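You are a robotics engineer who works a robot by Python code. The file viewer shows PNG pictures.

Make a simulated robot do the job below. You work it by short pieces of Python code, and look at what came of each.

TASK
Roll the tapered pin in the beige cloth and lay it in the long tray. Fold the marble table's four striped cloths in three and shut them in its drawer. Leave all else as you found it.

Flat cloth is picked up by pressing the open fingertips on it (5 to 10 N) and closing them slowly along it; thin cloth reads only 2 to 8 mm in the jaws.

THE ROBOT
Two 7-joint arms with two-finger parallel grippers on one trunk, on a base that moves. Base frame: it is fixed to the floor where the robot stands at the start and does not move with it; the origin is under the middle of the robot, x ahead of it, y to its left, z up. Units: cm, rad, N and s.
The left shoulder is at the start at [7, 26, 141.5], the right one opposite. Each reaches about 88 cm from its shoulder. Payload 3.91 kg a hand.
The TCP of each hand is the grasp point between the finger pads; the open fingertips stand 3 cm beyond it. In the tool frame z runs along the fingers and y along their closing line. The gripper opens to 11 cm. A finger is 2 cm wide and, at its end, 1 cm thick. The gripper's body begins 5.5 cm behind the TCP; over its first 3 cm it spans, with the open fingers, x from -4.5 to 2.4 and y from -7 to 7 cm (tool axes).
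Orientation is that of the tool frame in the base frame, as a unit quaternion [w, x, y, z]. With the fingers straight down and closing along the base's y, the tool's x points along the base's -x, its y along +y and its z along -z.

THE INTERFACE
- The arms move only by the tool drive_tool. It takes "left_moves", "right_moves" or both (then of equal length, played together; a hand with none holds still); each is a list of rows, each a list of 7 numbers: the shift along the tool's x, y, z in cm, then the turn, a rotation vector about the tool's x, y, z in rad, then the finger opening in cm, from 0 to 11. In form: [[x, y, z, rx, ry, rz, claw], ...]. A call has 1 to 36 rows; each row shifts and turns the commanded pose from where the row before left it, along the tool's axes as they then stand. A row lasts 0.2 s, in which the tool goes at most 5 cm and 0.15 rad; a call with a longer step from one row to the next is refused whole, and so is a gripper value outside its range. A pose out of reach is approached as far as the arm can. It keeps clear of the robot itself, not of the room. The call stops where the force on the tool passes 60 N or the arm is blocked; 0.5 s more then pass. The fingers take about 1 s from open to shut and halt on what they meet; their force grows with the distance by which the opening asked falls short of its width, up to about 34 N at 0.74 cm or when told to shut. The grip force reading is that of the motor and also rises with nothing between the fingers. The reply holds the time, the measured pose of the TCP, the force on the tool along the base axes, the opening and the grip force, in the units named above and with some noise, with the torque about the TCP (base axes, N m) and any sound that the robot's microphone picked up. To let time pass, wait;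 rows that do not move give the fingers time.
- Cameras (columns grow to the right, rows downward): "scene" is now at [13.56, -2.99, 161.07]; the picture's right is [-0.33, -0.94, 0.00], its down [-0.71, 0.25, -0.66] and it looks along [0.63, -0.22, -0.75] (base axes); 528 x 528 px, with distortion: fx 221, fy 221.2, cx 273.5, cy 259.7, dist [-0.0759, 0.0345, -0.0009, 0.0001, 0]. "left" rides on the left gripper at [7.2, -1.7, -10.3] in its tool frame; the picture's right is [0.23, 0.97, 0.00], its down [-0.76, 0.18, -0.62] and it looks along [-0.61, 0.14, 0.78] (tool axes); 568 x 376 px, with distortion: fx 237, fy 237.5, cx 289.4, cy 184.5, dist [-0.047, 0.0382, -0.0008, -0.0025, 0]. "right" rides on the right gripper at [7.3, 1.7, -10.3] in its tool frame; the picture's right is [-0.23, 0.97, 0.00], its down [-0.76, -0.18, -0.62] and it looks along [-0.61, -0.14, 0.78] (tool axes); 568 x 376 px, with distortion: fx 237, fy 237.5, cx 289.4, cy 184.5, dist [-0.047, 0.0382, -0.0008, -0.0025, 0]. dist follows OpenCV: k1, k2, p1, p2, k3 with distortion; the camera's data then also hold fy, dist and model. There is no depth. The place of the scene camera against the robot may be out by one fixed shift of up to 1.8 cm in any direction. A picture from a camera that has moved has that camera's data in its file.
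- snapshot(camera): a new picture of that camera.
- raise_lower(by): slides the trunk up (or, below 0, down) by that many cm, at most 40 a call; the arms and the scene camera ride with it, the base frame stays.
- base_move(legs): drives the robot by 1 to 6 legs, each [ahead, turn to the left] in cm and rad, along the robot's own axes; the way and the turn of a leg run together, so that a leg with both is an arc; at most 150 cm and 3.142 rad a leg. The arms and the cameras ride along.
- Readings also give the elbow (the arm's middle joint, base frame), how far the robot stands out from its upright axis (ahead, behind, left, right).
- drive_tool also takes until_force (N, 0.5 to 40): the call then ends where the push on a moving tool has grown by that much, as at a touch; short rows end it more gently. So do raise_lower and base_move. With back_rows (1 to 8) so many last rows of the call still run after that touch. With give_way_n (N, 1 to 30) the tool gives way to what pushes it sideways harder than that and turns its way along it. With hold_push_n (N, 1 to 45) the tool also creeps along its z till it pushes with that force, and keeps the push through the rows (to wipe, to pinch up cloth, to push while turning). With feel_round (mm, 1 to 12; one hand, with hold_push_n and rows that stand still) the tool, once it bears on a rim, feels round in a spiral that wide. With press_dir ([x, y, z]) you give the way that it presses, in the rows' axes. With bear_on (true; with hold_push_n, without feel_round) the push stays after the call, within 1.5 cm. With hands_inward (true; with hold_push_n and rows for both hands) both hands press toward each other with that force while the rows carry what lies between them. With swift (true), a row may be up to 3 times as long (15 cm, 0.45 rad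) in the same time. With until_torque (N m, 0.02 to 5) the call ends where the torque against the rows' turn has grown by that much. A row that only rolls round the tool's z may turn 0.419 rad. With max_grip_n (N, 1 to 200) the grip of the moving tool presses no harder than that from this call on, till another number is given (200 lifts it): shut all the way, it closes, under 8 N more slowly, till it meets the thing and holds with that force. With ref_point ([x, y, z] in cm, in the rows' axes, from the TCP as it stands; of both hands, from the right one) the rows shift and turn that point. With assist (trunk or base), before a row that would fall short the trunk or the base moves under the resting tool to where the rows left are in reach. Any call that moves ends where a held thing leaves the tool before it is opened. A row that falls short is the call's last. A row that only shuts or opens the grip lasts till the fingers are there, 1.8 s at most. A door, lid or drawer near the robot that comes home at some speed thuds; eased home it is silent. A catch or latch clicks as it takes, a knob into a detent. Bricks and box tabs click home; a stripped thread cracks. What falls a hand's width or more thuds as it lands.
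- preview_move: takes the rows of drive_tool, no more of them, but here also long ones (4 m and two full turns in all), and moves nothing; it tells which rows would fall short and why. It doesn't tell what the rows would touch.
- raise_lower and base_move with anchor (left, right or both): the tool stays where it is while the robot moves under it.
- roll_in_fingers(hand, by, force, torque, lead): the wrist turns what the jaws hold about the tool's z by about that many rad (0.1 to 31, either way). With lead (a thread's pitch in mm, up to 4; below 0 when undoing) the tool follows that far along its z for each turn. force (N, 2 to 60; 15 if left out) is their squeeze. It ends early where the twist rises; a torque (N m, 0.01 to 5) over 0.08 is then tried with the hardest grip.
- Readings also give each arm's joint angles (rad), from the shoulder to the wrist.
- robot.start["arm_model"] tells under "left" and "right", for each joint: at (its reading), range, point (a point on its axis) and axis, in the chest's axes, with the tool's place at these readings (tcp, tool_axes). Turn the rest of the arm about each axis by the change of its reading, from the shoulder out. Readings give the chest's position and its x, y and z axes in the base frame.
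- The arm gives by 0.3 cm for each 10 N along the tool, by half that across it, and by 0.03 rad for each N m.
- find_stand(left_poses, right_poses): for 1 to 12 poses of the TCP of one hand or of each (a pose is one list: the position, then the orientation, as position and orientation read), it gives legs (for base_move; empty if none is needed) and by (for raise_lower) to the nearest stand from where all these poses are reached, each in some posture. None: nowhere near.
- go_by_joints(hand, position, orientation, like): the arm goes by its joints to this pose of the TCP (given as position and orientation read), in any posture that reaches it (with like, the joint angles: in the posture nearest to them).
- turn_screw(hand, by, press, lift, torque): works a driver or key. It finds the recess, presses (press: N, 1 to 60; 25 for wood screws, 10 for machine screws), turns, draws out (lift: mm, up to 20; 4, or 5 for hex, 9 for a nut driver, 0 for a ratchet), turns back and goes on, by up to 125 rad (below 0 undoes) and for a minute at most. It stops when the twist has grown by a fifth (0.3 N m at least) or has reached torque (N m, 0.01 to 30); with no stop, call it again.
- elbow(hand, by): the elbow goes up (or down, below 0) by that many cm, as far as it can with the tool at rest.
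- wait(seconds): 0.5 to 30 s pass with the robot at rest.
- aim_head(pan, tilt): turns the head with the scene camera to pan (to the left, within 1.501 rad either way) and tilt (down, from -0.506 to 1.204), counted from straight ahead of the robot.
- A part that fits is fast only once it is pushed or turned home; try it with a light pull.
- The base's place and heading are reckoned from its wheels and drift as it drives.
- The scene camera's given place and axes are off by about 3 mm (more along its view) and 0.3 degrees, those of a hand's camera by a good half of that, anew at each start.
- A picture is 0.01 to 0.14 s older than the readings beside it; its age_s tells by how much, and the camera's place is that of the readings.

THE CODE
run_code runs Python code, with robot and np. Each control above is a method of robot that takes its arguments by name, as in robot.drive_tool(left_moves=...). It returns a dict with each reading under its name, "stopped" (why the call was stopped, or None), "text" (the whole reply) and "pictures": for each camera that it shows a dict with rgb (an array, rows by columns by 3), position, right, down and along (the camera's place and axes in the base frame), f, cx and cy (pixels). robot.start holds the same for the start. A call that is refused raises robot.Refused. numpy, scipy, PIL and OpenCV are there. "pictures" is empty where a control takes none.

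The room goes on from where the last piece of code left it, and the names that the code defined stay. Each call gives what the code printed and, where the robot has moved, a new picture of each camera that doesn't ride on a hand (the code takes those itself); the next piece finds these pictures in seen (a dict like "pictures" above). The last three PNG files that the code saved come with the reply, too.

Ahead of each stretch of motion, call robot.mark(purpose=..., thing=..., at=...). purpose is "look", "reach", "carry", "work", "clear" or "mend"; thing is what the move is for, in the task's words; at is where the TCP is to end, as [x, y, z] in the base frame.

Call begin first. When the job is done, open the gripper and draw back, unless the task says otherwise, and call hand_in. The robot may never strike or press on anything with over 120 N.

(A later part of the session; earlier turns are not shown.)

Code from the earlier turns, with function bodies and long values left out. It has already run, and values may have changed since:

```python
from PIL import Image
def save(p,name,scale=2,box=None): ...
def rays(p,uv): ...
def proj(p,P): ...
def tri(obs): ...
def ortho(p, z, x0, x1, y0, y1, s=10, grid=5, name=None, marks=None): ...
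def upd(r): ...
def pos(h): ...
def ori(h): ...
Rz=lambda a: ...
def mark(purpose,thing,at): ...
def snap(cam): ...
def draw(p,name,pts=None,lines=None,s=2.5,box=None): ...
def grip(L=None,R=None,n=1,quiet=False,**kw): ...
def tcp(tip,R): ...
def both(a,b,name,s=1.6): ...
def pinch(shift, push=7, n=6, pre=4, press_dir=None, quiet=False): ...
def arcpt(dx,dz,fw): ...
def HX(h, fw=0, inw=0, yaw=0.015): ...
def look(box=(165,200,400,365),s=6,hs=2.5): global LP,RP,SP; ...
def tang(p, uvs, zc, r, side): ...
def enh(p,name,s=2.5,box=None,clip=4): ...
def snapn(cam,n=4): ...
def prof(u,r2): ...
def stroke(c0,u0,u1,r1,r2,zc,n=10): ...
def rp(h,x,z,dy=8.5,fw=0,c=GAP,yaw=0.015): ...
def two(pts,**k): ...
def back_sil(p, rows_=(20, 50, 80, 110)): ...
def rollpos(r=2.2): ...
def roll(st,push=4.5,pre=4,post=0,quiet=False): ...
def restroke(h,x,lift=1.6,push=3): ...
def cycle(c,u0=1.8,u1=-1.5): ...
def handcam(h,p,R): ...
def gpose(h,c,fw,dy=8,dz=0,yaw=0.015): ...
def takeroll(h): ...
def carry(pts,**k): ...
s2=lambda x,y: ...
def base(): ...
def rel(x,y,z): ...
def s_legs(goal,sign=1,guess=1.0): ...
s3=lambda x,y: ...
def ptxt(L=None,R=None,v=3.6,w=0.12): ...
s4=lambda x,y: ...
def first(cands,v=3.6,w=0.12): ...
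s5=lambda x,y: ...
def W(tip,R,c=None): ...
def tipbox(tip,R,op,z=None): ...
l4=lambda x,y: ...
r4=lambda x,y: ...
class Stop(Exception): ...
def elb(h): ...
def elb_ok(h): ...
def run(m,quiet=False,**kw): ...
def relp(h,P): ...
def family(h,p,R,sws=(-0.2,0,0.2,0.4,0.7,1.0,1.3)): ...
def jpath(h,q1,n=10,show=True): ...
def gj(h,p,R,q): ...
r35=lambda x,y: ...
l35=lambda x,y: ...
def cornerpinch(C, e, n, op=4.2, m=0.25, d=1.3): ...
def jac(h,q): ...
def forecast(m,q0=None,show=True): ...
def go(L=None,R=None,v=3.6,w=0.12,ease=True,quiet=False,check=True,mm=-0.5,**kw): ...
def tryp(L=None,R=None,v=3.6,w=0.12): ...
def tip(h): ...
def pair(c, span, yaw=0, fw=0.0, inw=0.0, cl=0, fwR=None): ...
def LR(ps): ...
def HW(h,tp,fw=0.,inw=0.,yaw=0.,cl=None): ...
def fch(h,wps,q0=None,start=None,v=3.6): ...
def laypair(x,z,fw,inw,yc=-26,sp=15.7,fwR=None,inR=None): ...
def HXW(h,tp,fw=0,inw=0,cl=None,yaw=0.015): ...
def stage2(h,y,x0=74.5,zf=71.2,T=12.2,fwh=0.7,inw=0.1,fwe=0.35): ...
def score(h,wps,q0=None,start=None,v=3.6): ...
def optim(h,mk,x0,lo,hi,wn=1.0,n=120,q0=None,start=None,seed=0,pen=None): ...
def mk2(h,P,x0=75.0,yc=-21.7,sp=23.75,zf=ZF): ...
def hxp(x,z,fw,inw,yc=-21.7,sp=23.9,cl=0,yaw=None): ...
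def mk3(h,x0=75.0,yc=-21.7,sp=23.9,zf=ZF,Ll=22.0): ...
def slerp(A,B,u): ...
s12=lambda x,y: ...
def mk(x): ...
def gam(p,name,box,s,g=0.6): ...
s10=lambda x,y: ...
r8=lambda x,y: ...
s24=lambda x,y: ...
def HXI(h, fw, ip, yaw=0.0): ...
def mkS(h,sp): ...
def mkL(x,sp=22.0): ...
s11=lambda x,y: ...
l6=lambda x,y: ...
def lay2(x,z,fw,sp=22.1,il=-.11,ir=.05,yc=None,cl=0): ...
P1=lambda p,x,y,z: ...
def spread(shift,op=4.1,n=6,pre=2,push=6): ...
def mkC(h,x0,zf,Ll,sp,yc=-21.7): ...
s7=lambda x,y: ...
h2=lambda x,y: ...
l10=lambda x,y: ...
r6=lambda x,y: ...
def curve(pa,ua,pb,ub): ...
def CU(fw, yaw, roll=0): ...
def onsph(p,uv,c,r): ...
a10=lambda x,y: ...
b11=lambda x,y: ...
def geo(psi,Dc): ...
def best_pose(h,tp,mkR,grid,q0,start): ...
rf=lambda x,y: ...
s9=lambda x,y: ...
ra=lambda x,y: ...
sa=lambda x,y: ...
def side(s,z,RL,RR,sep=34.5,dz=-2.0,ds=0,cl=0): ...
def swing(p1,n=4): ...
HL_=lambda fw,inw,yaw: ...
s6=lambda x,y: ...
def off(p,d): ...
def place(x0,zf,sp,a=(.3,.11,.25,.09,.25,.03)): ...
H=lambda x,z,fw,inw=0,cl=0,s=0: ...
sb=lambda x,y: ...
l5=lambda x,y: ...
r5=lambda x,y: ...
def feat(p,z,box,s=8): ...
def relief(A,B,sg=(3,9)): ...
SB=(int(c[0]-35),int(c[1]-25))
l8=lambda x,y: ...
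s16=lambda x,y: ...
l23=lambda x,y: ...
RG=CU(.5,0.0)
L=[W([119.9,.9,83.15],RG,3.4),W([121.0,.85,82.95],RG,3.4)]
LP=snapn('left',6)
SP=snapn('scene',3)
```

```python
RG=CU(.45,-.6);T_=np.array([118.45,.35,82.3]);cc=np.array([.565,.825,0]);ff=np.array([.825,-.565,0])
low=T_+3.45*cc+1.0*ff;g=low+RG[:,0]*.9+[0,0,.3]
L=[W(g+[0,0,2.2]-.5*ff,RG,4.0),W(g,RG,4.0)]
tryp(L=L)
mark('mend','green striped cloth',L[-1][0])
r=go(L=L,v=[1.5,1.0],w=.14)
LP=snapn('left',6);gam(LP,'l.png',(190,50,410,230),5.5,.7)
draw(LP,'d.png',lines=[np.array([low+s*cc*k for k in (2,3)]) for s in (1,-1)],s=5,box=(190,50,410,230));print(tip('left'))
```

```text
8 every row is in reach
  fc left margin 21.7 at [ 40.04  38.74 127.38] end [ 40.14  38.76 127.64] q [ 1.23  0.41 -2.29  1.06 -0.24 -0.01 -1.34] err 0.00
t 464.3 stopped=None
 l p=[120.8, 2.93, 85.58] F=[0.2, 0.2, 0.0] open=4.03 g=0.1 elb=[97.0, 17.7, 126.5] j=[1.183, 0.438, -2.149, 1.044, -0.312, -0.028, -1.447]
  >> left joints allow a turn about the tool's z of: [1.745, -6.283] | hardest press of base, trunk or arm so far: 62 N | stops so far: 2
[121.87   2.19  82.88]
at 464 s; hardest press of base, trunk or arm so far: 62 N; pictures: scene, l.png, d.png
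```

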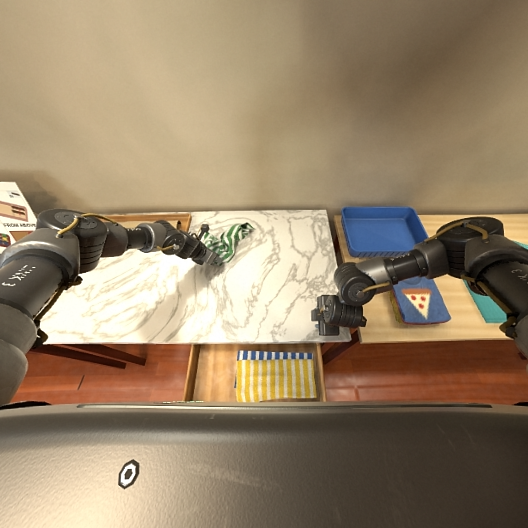

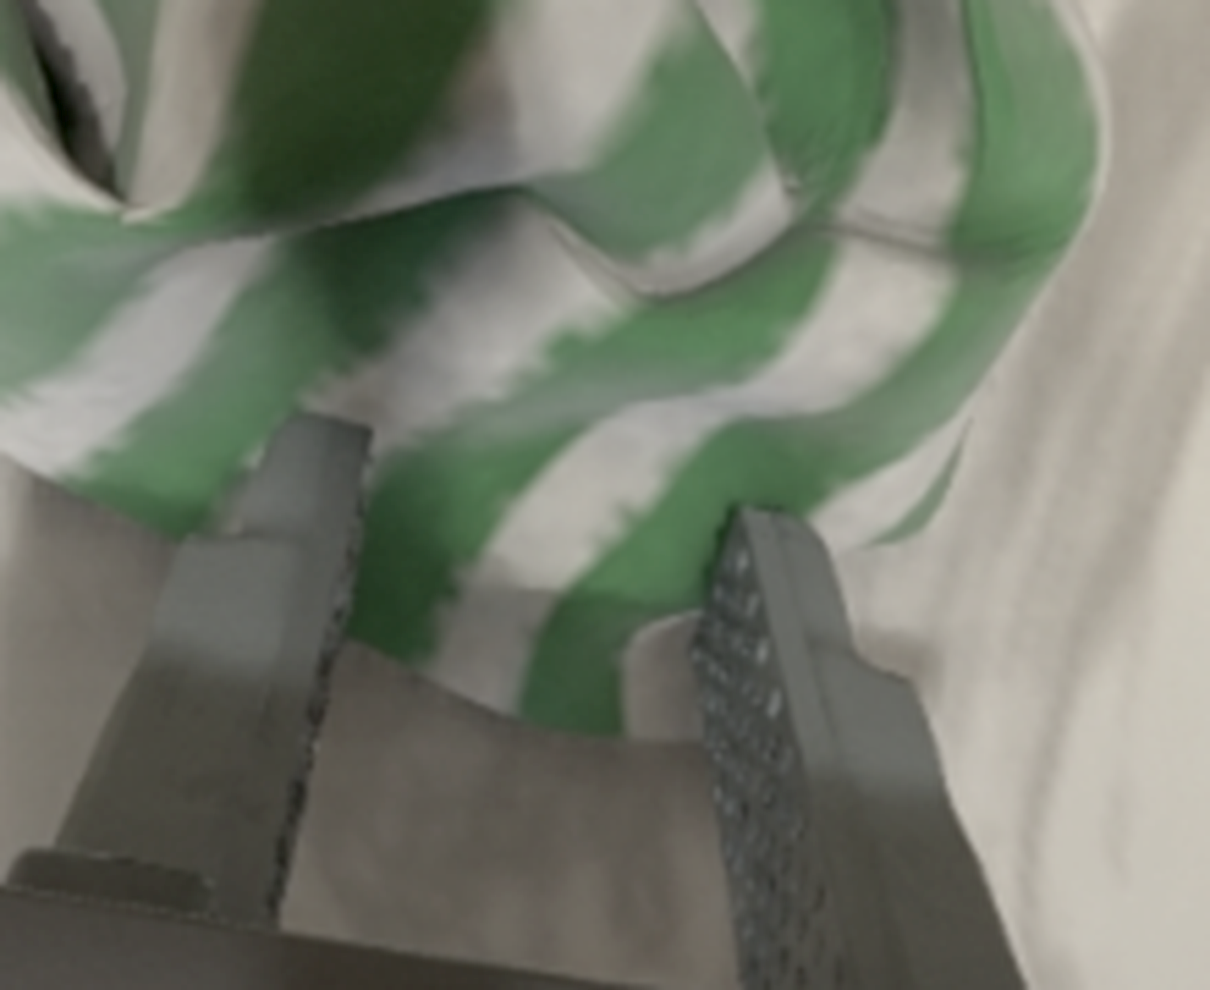

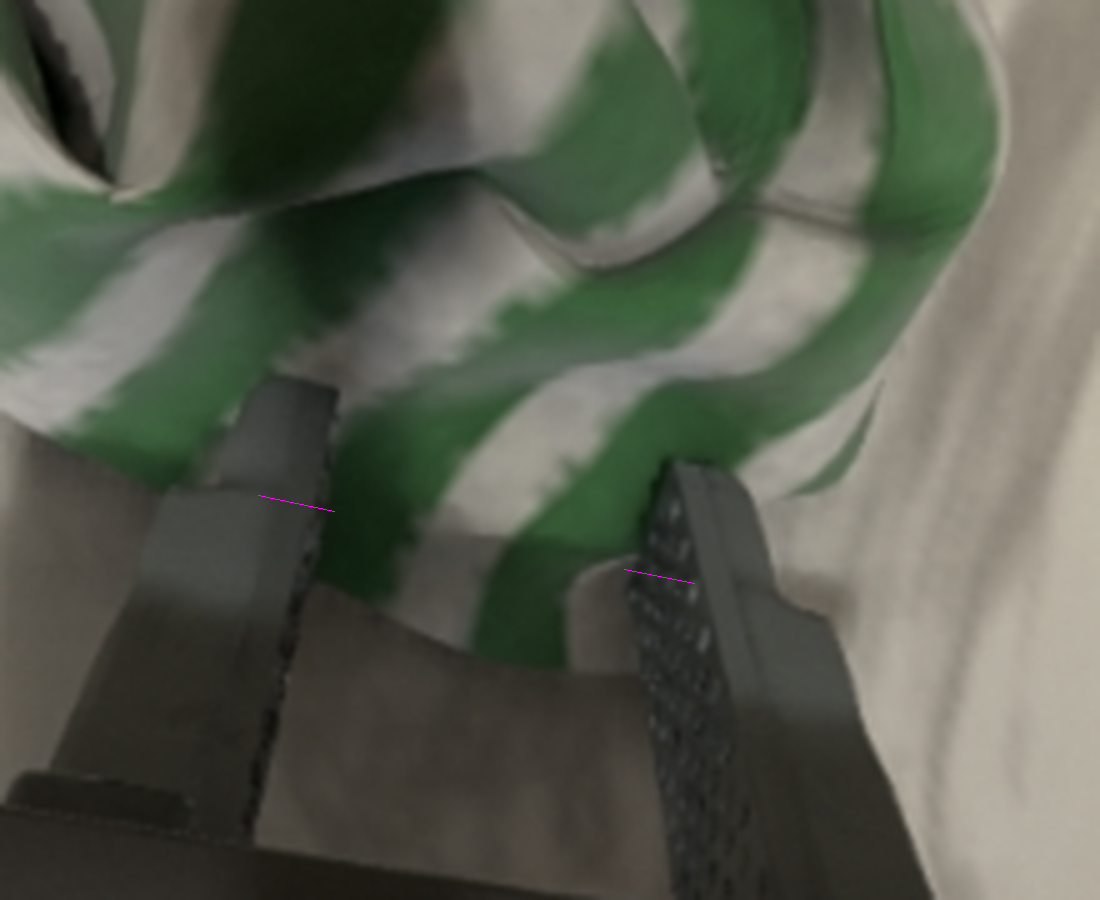

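```python
r=pinch({'left':.12*ff},push=7,n=7,pre=3,press_dir=ori('left').T@[0,0,-1])
LP=snapn('left',3);gam(LP,'l.png',(190,50,410,230),5,.7)
```

```text
t 467.9 stopped=None
 l p=[121.02, 2.79, 85.27] F=[0.7, 0.6, 5.1] open=0.23 g=33.5 elb=[97.0, 17.3, 126.0] j=[1.171, 0.428, -2.147, 1.018, -0.302, -0.023, -1.454]
  >> left joints allow a turn about the tool's z of: [1.745, -6.283] | hardest press of base, trunk or arm so far: 62 N | stops so far: 2
at 468 s; hardest press of base, trunk or arm so far: 62 N; pictures: scene, l.png
```

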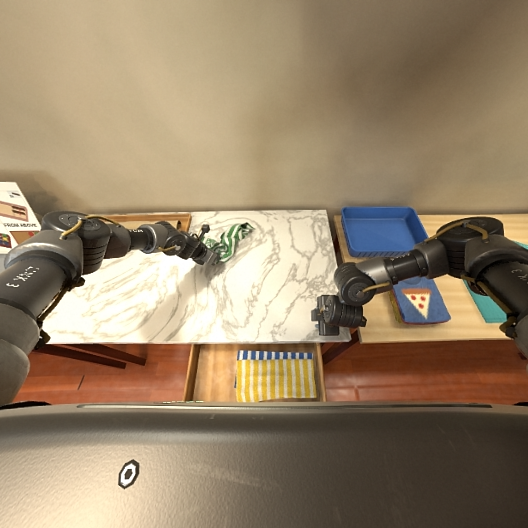

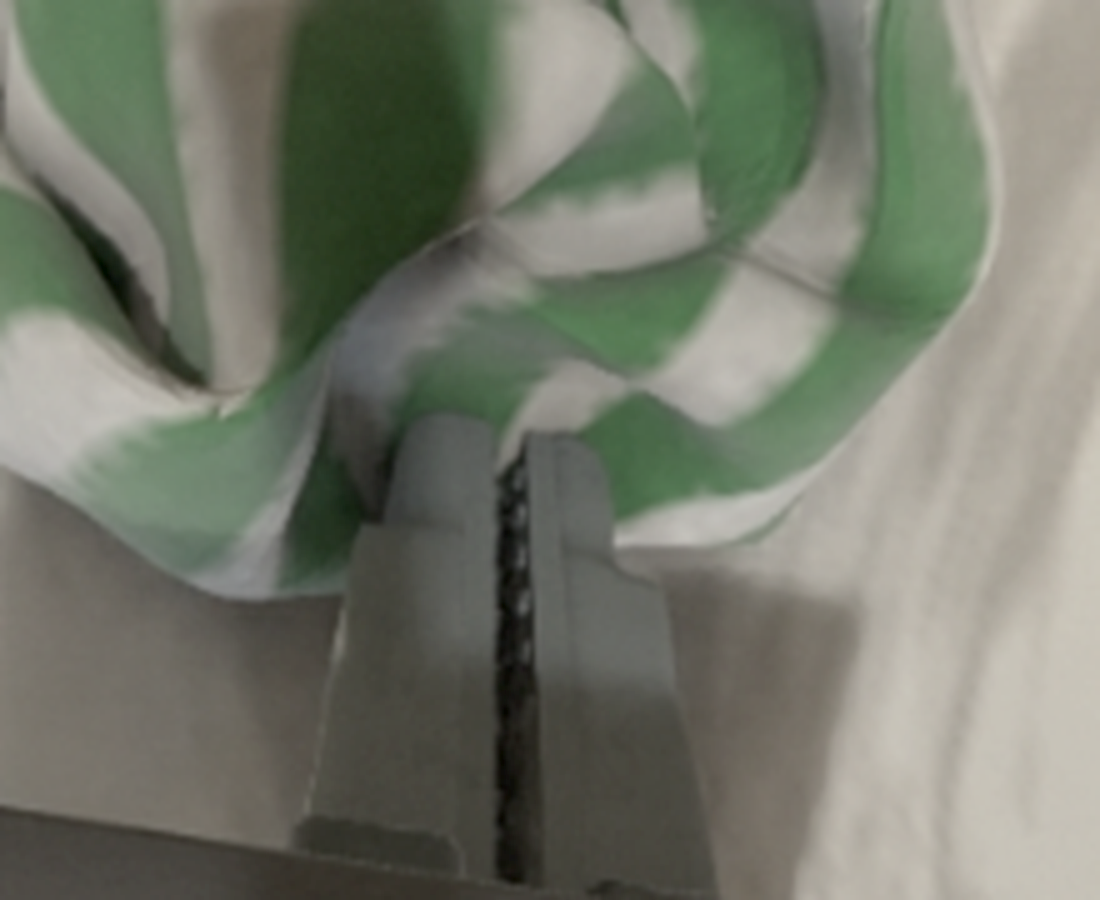

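```python
R_=CU(.9,-.55);RD=HX('right',0,1.33,-.4)
L=[W([122,0,103],slerp(ori('left'),R_,.4),0),W([117,-14,127],R_,0)]
R=[W([99,-33,96],slerp(ori('right'),RD,.5),3.8),W([104,-27,107],RD,3.6)]
f=tryp(L=L,R=R,v=3.2)
if max(f['left']['err'],f['right']['err'])<.2:
    mark('carry','green striped cloth',L[-1][0])
    r=go(L=L,R=R,v=3.0)
    SP=snap('scene');RP=snap('right')
    c=proj(SP,tip('left')[None])[0];SB=(int(c[0]-45),int(c[1]-10));print(SB)
    gam(SP,'s.png',(SB[0],SB[1],SB[0]+110,SB[1]+125),8,.8)
    Image.fromarray(RP['rgb'][::-1,::-1]).resize((568*2,376*2),Image.LANCZOS).save('r.png')
```

```text
17 every row is in reach
  fc left margin 23.2 at [ 39.2   40.23 127.15] end [ 38.98  43.06 152.7 ] q [ 1.94  0.55 -1.88  2.14 -0.8  -0.56 -0.65] err 0.01
  fc right margin 22.9 at [ 38.3   39.93 124.83] end [ 28.3   52.04 123.54] q [ 0.89  0.83 -1.72  2.01  0.19 -0.06  0.89] err 0.00
t 472.0 stopped=None
 l p=[115.43, -12.73, 128.58] F=[0.1, 0.0, -0.2] open=0.23 g=33.5 elb=[96.9, 21.2, 152.41] j=[1.93, 0.548, -1.878, 2.128, -0.803, -0.543, -0.654]
 r p=[102.95, -29.64, 107.66] F=[1.6, 0.4, 0.6] open=3.54 g=0.1 elb=[86.1, -74.0, 123.3] j=[0.876, 0.833, -1.693, 2.012, 0.171, -0.063, 0.887]
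  >> left joints allow a turn about the tool's z of: [2.443, -3.665] | right joints allow a turn about the tool's z of: [2.094, -4.014] | hardest press of base, trunk or arm so far: 62 N | stops so far: 2
(197, 163)
at 473 s; hardest press of base, trunk or arm so far: 62 N; pictures: scene, s.png, r.png
```

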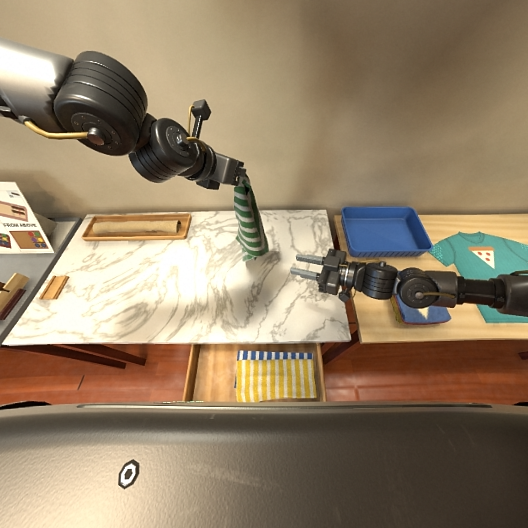

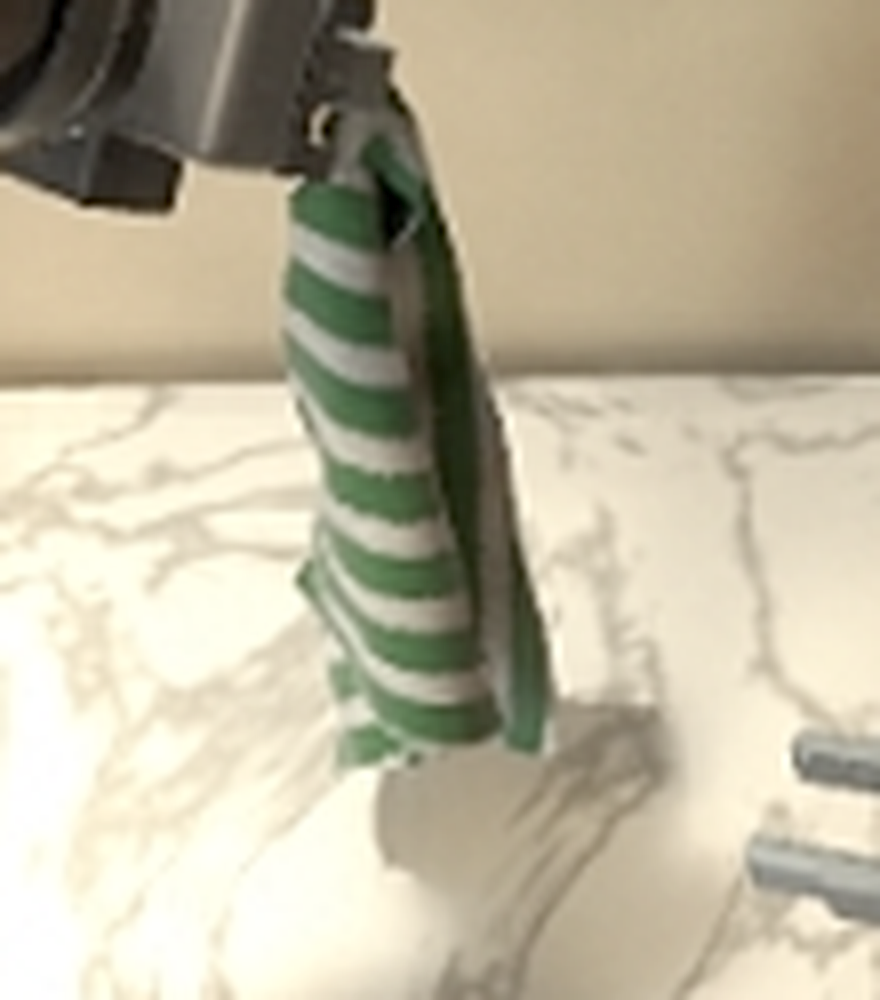

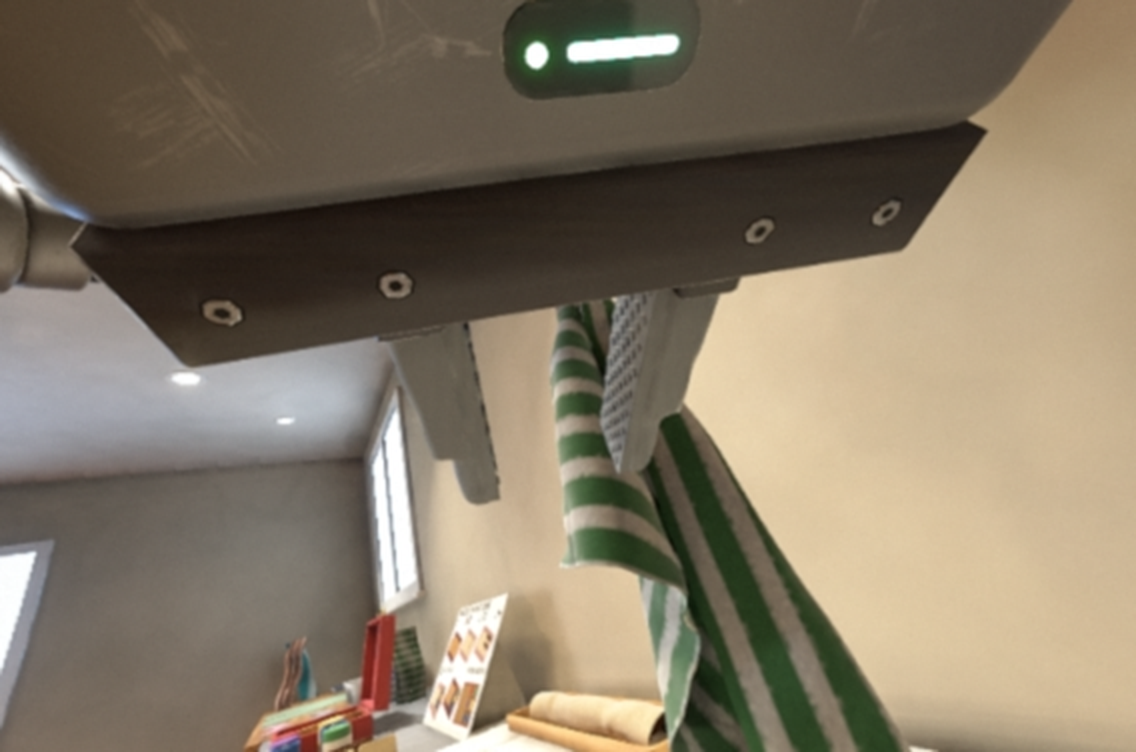

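```python
SP=snapn('scene',3);RP=snapn('right',3)
gam(SP,'s.png',(SB[0]+25,SB[1]+40,SB[0]+80,SB[1]+105),17,.7)
im=Image.fromarray(RP['rgb'][::-1,::-1]).crop((255,140,455,376)).resize((1000,1180),Image.LANCZOS);Image.fromarray(((np.array(im)/255.)**.65*255).astype('u1')).save('r.png')
LP=snapn('left',2);save(LP,'l.png',2)
```

```text
at 477 s; hardest press of base, trunk or arm so far: 62 N; pictures: s.png, r.png, l.png
```

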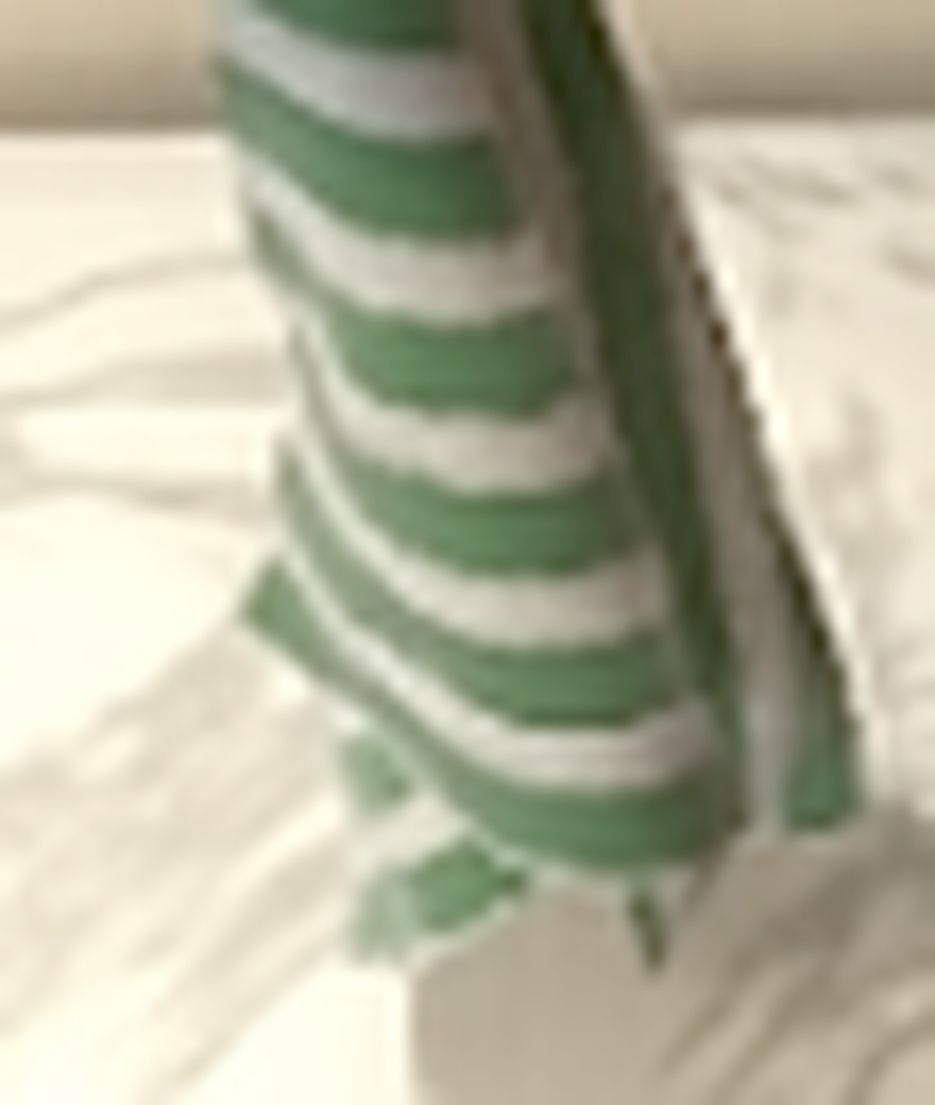

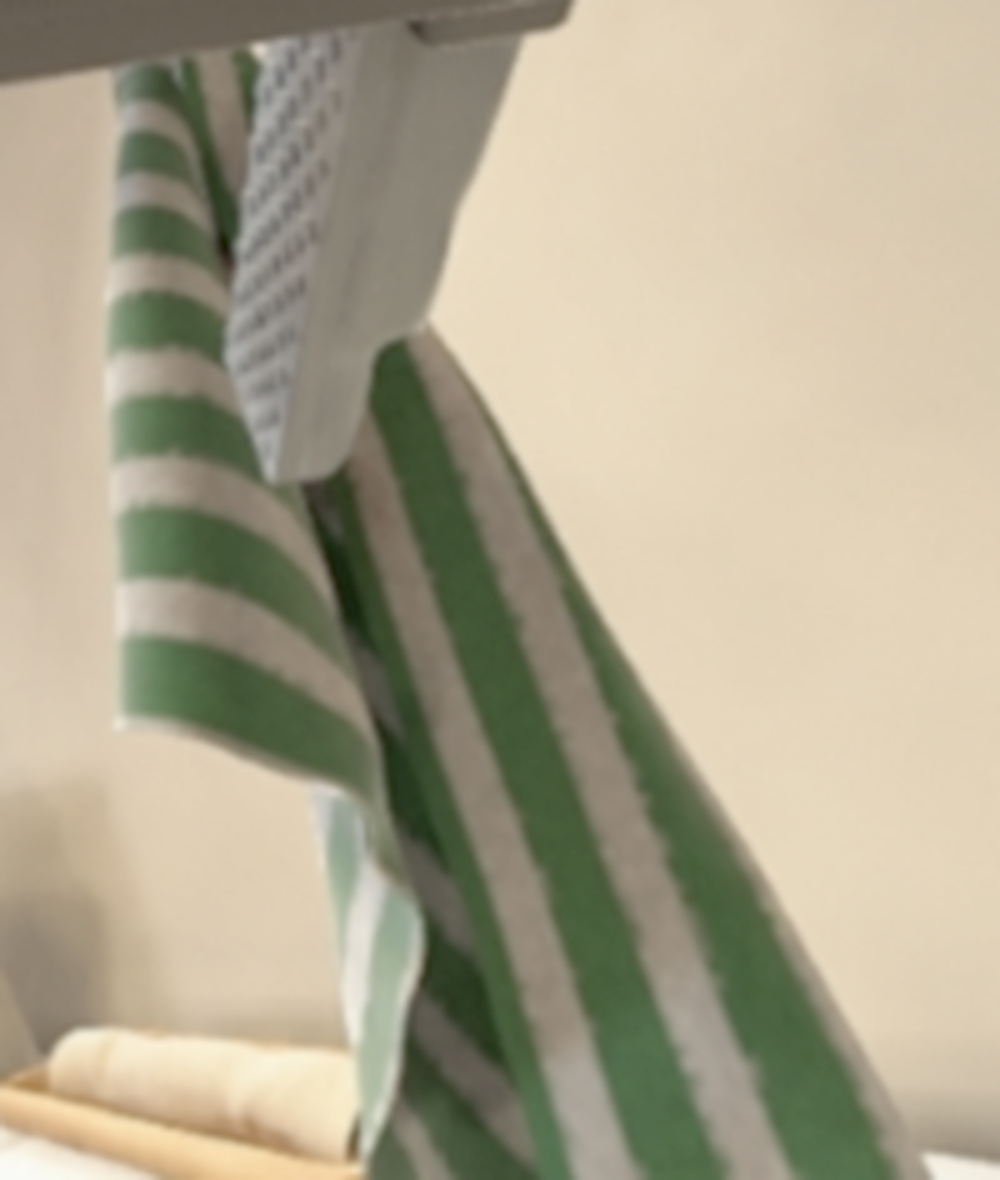

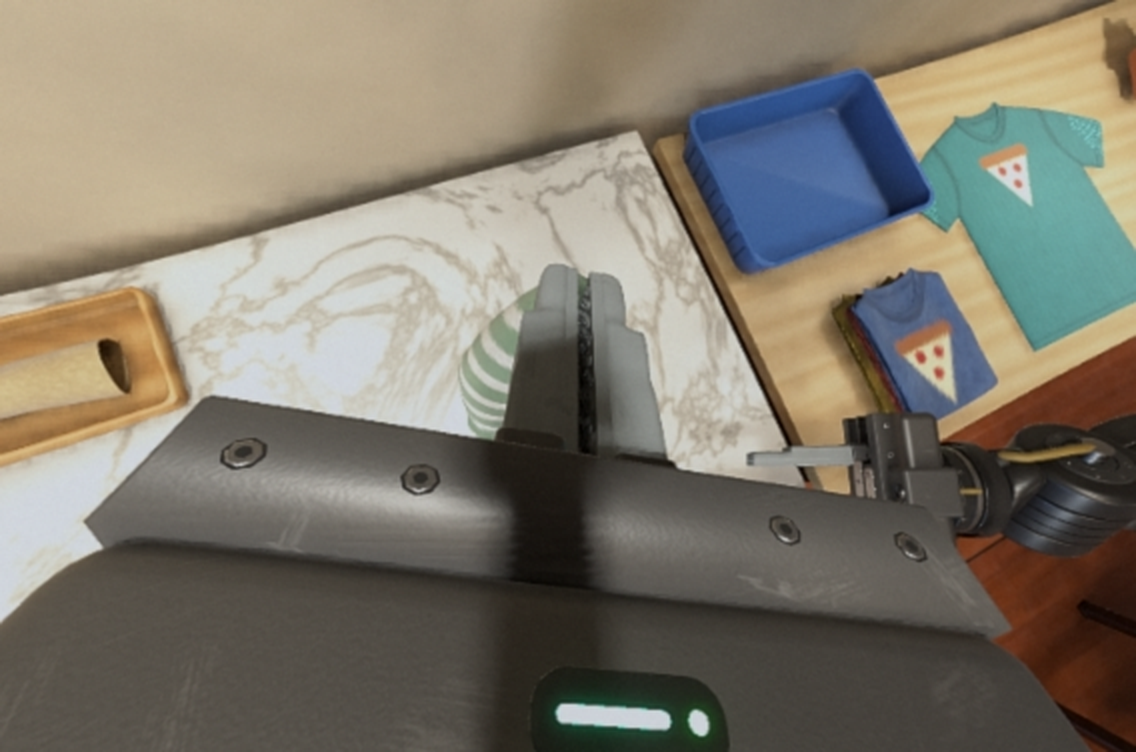

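```python
r5=lambda x,y:(567-(255+x/5-.5),375-(140+y/5-.5))
s17=lambda x,y:(SB[0]+25+x/17-.5,SB[1]+40+y/17-.5)
bot=[s17(*b) for b in ((750,800),(735,830),(690,862),(620,880),(540,868),(470,830),(400,740),(320,670),(240,615))]
e=curve(RP,[r5(*a) for a in ((118,727),(160,725),(200,737),(260,765),(320,785),(365,805),(385,860),(420,915))],SP,bot)
print(e.round(2),np.linalg.norm(e[:,:3]-tip('left'),axis=1).round(1))
print([((proj(SP,p[None,:3])[0]-[SB[0]+25,SB[1]+40]+.5)*17).round(0).tolist() for p in e])
print('ray of corner in scene',[((proj(SP,(np.array(RP['position'])+t*rays(RP,[r5(118,727)])[0])[None])[0]-[SB[0]+25,SB[1]+40]+.5)*17).round(0).tolist() for t in (22,24,26,28,30,32)])
print(RP['position'],tip('left'))
```

```text
[[109.28 -15.28 104.43   1.27]
 [109.35 -16.8  104.15   0.  ]
 [109.85 -17.41 103.73   0.  ]
 [110.67 -18.05 102.95   0.  ]
 [111.58 -18.57 102.34   0.  ]
 [112.36 -18.78 101.78   0.  ]
 [112.69 -18.48 100.73   0.14]
 [113.32 -18.22  99.58   0.  ]] [23.7 24.1 24.4 25.  25.5 25.9 26.8 27.7]
[[535.0, 874.0], [622.0, 880.0], [658.0, 870.0], [697.0, 857.0], [728.0, 835.0], [741.0, 818.0], [727.0, 836.0], [717.0, 843.0]]
ray of corner in scene [[807.0, 1006.0], [706.0, 960.0], [606.0, 915.0], [508.0, 870.0], [410.0, 826.0], [314.0, 783.0]]
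[ 96.88 -39.79 103.16] [117.41 -13.96 126.69]
at 477 s; hardest press of base, trunk or arm so far: 62 N; pictures: none, as the robot has not moved
```

```python
print(onsph(SP,s17(240,615),tip('left'),21.8),onsph(SP,s17(655,965),tip('left'),36),onsph(SP,s17(850,820),tip('left'),36))
for tp in ([117,-14,126],[119,-12,126]):
 for lam in (.35,.5,.65):
  for ph in (-.9,-.6,-.3):
    Rs=[CU(.9+(lam-.9)*min(1,2*u),-.55+(ph+.55)*u)@Rz(-(2.42-ph)*u) for u in (.25,.5,.75,1)]
    f=fch('left',[W(tip('left')+(np.array(tp)-tip('left'))*min(1,.5*(i+1)),R_,0) for i,R_ in enumerate(Rs)]);Q=f['Q']
    print(tp,lam,ph,'err %.2f marg %.1f'%(f['err'],f['marg']),Q[-1].round(2),'j5min %.2f'%Q[:,4].min(),f['E'][-1].round(0))
```

```text
(array([ 95.8, -14.8, 129.1]), array([114.2,  -9.7, 105.5])) (array([ 84.5, -20.1, 139.9]), array([116.2, -16.5,  90.8])) (array([ 85.1, -21.3, 140.7]), array([119.6, -20.7,  91.4]))
[117, -14, 126] 0.35 -0.9 err 0.01 marg 18.9 [ 1.84  0.37 -1.58  1.63 -1.32  0.13  2.16] j5min -1.32 [ 42.  37. 151.]
[117, -14, 126] 0.35 -0.6 err 0.01 marg 18.1 [ 1.87  0.34 -1.61  1.68 -1.35  0.05  2.23] j5min -1.35 [ 42.  35. 152.]
[117, -14, 126] 0.35 -0.3 err 0.01 marg 16.2 [ 1.91  0.28 -1.65  1.69 -1.4   0.01  2.28] j5min -1.40 [ 42.  33. 153.]
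[117, -14, 126] 0.5 -0.9 err 0.01 marg 22.4 [ 1.81  0.48 -1.57  1.78 -1.18  0.03  2.2 ] j5min -1.18 [ 41.  41. 150.]
[117, -14, 126] 0.5 -0.6 err 0.01 marg 21.0 [ 1.86  0.42 -1.62  1.84 -1.23 -0.1   2.29] j5min -1.23 [ 42.  39. 151.]
[117, -14, 126] 0.5 -0.3 err 0.01 marg 18.1 [ 1.91  0.33 -1.67  1.85 -1.32 -0.16  2.38] j5min -1.32 [ 42.  35. 153.]
[117, -14, 126] 0.65 -0.9 err 0.01 marg 25.3 [ 1.77  0.57 -1.58  1.89 -1.03 -0.08  2.2 ] j5min -1.03 [ 40.  44. 148.]
[117, -14, 126] 0.65 -0.6 err 0.01 marg 23.5 [ 1.84  0.49 -1.64  1.97 -1.12 -0.26  2.32] j5min -1.12 [ 41.  41. 150.]
[117, -14, 126] 0.65 -0.3 err 0.01 marg 19.3 [ 1.91  0.36 -1.71  1.99 -1.27 -0.35  2.47] j5min -1.27 [ 42.  36. 153.]
[119, -12, 126] 0.35 -0.9 err 0.01 marg 19.8 [ 1.83  0.39 -1.57  1.55 -1.33  0.14  2.06] j5min -1.33 [ 42.  37. 151.]
[119, -12, 126] 0.35 -0.6 err 0.01 marg 19.1 [ 1.86  0.36 -1.6   1.61 -1.35  0.06  2.13] j5min -1.35 [ 42.  36. 152.]
[119, -12, 126] 0.35 -0.3 err 0.01 marg 17.5 [ 1.89  0.31 -1.64  1.62 -1.4   0.    2.18] j5min -1.40 [ 42.  34. 153.]
[119, -12, 126] 0.5 -0.9 err 0.01 marg 23.5 [ 1.8   0.5  -1.56  1.7  -1.19  0.05  2.1 ] j5min -1.19 [ 41.  41. 149.]
[119, -12, 126] 0.5 -0.6 err 0.01 marg 22.3 [ 1.84  0.46 -1.6   1.77 -1.24 -0.08  2.19] j5min -1.24 [ 41.  40. 151.]
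[119, -12, 126] 0.5 -0.3 err 0.01 marg 19.7 [ 1.89  0.37 -1.66  1.79 -1.32 -0.16  2.28] j5min -1.32 [ 42.  37. 152.]
[119, -12, 126] 0.65 -0.9 err 0.01 marg 26.1 [ 1.75  0.6  -1.55  1.82 -1.04 -0.04  2.1 ] j5min -1.04 [ 40.  45. 147.]
[119, -12, 126] 0.65 -0.6 err 0.01 marg 25.1 [ 1.81  0.54 -1.61  1.91 -1.11 -0.24  2.21] j5min -1.11 [ 40.  43. 149.]
[119, -12, 126] 0.65 -0.3 err 0.01 marg 21.3 [ 1.88  0.41 -1.69  1.93 -1.25 -0.34  2.35] j5min -1.25 [ 41.  38. 152.]
at 477 s; hardest press of base, trunk or arm so far: 62 N; pictures: none, as the robot has not moved
```

```python
lam,ph=.42,-.6
us=(.25,.5,.75,1)
Rs=[CU(.9+(lam-.9)*min(1,2*u),-.55+(ph+.55)*u)@Rz(-(2.68-ph)*u) for u in us]
t0=tip('left');L=[W(t0+(np.array([117.,-14,126])-t0)*u,R_,0) for u,R_ in zip(us,Rs)]
RD=HX('right',0,1.33,-.75);t1=tip('right');R=[W(t1+(np.array([110.,-28.5,107])-t1)*u,slerp(ori('right'),RD,u),3.6) for u in us]
f=tryp(L=L,R=R,w=.135)
mark('work','green striped cloth',L[-1][0])
r=go(L=L,R=R,w=.135)
SP=snap('scene');RP=snap('right')
gam(SP,'s.png',(SB[0],SB[1],SB[0]+110,SB[1]+125),8,.8)
Image.fromarray(RP['rgb'][::-1,::-1]).resize((568*2,376*2),Image.LANCZOS).save('r.png')
```

```text
26 every row is in reach
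  fc left margin 19.5 at [ 41.17  36.5  154.54] end [ 42.08  36.94 151.46] q [ 1.85  0.38 -1.59  1.76 -1.31 -0.03  2.52] err 0.01
  fc right margin 30.7 at [ 27.57  50.14 120.2 ] end [ 27.57  50.14 120.2 ] q [ 0.77  0.77 -1.62  2.01  0.39 -0.38  0.84] err 0.00
t 483.0 stopped=None
 l p=[116.0, -13.25, 128.76] F=[0.2, 0.0, -0.5] open=0.23 g=33.8 elb=[99.1, 14.9, 153.6] j=[1.929, 0.374, -1.705, 1.777, -1.213, 0.007, 2.552]
 r p=[108.04, -30.6, 107.72] F=[1.8, 0.5, 0.5] open=3.54 g=0.1 elb=[85.5, -72.1, 120.2] j=[0.778, 0.766, -1.623, 2.012, 0.393, -0.375, 0.836]
  >> left joints allow a turn about the tool's z of: [5.76, -0.524] | right joints allow a turn about the tool's z of: [2.269, -4.014] | hardest press of base, trunk or arm so far: 62 N | stops so far: 2
at 484 s; hardest press of base, trunk or arm so far: 62 N; pictures: scene, s.png, r.png
```

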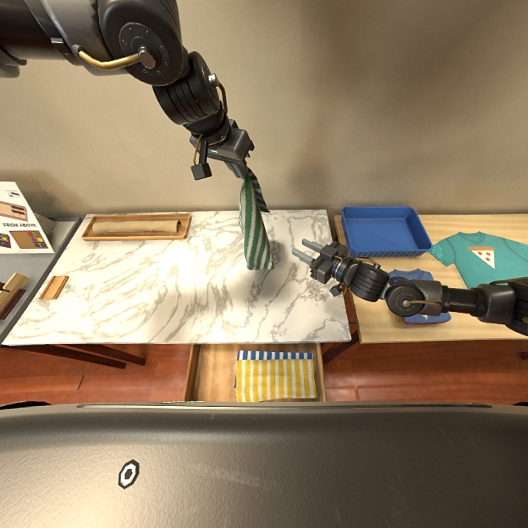

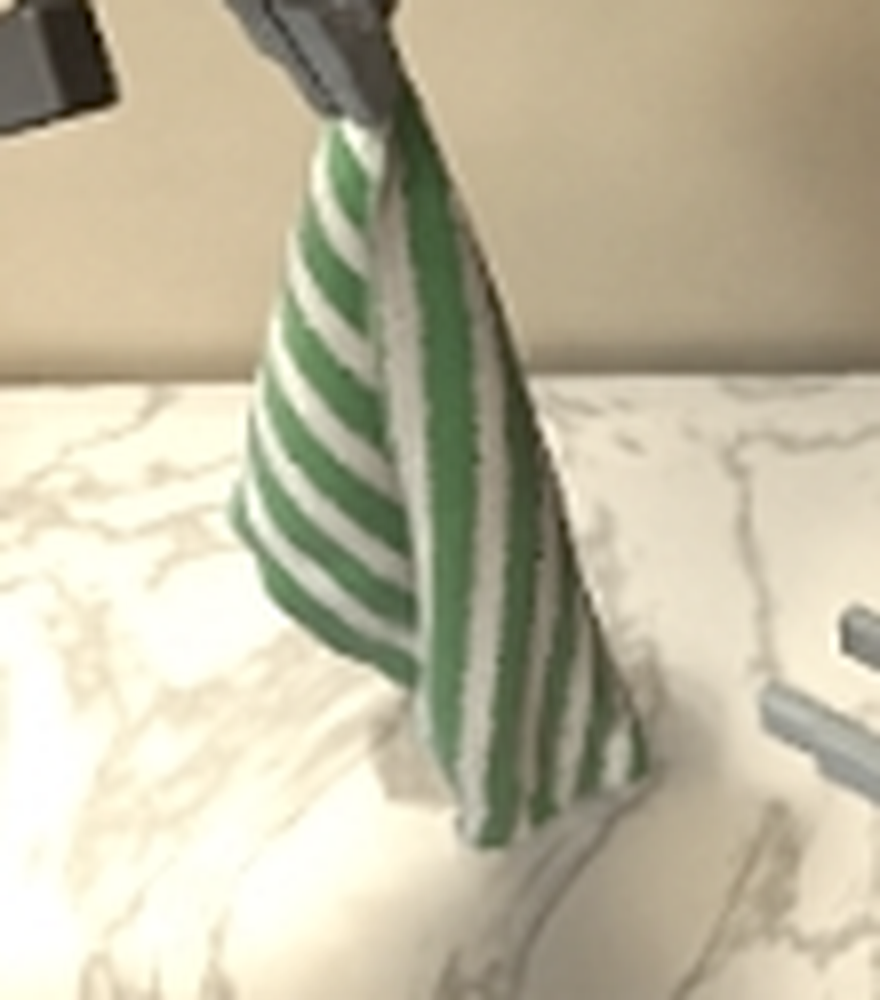

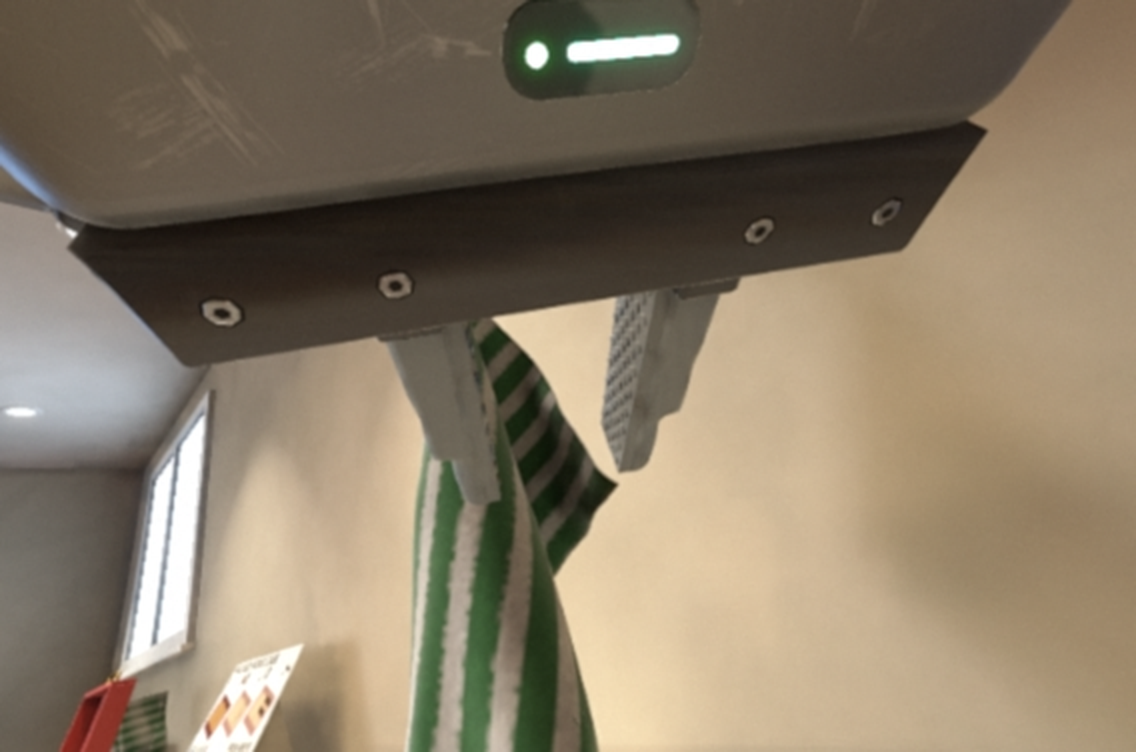

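```python
r=upd(robot.wait(seconds=2.5))
SP=snapn('scene',2);RP=snapn('right',2)
gam(SP,'s.png',(SB[0],SB[1],SB[0]+110,SB[1]+125),8,.8)
Image.fromarray(RP['rgb'][::-1,::-1]).resize((568*2,376*2),Image.LANCZOS).save('r.png')
```

```text
at 491 s; hardest press of base, trunk or arm so far: 62 N; pictures: scene, s.png, r.png
```

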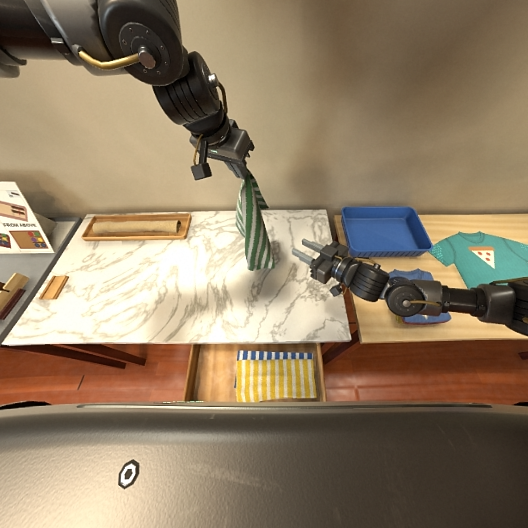

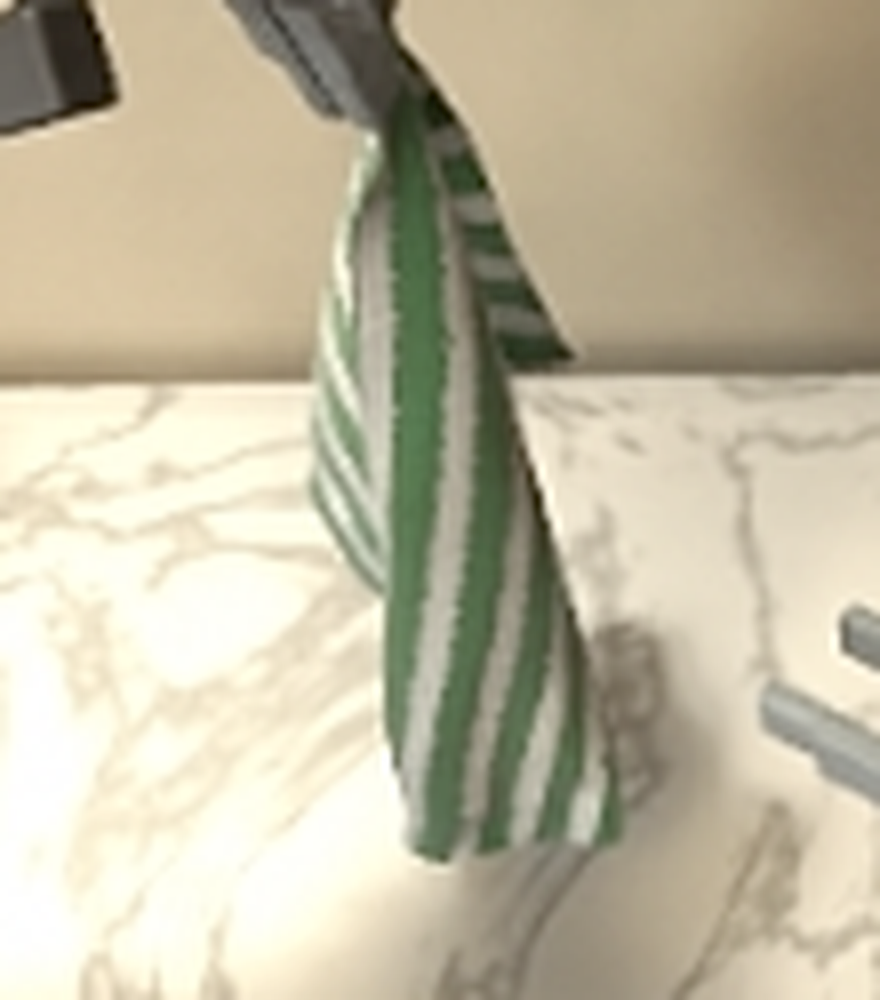

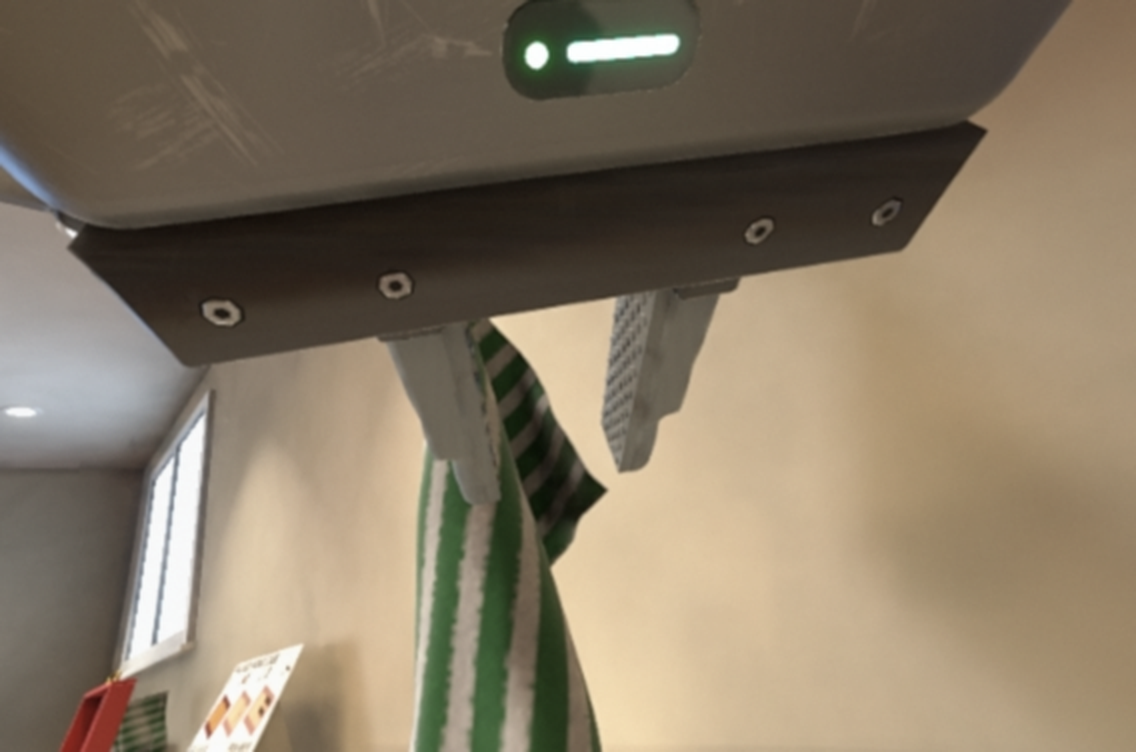

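```python
SP=snapn('scene',3);RP=snapn('right',3)
s8=lambda x,y:(SB[0]+x/8-.5,SB[1]+y/8-.5)
gam(SP,'s.png',(SB[0]+40,SB[1]+5,SB[0]+85,SB[1]+60),18,.6)
im=Image.fromarray(RP['rgb'][::-1,::-1]).crop((225,150,325,300)).resize((800,1200),Image.LANCZOS);Image.fromarray(((np.array(im)/255.)**.5*255).astype('u1')).save('r.png')
print(tri([(RP,rf(607,490)),(SP,s8(575,357))]),tip('left'))
```

```text
(array([124.48, -19.75, 108.81]), [array([-0.3,  0.3]), array([-0.1,  0.1])]) [117.02 -13.97 126.03]
at 491 s; hardest press of base, trunk or arm so far: 62 N; pictures: s.png, r.png
```

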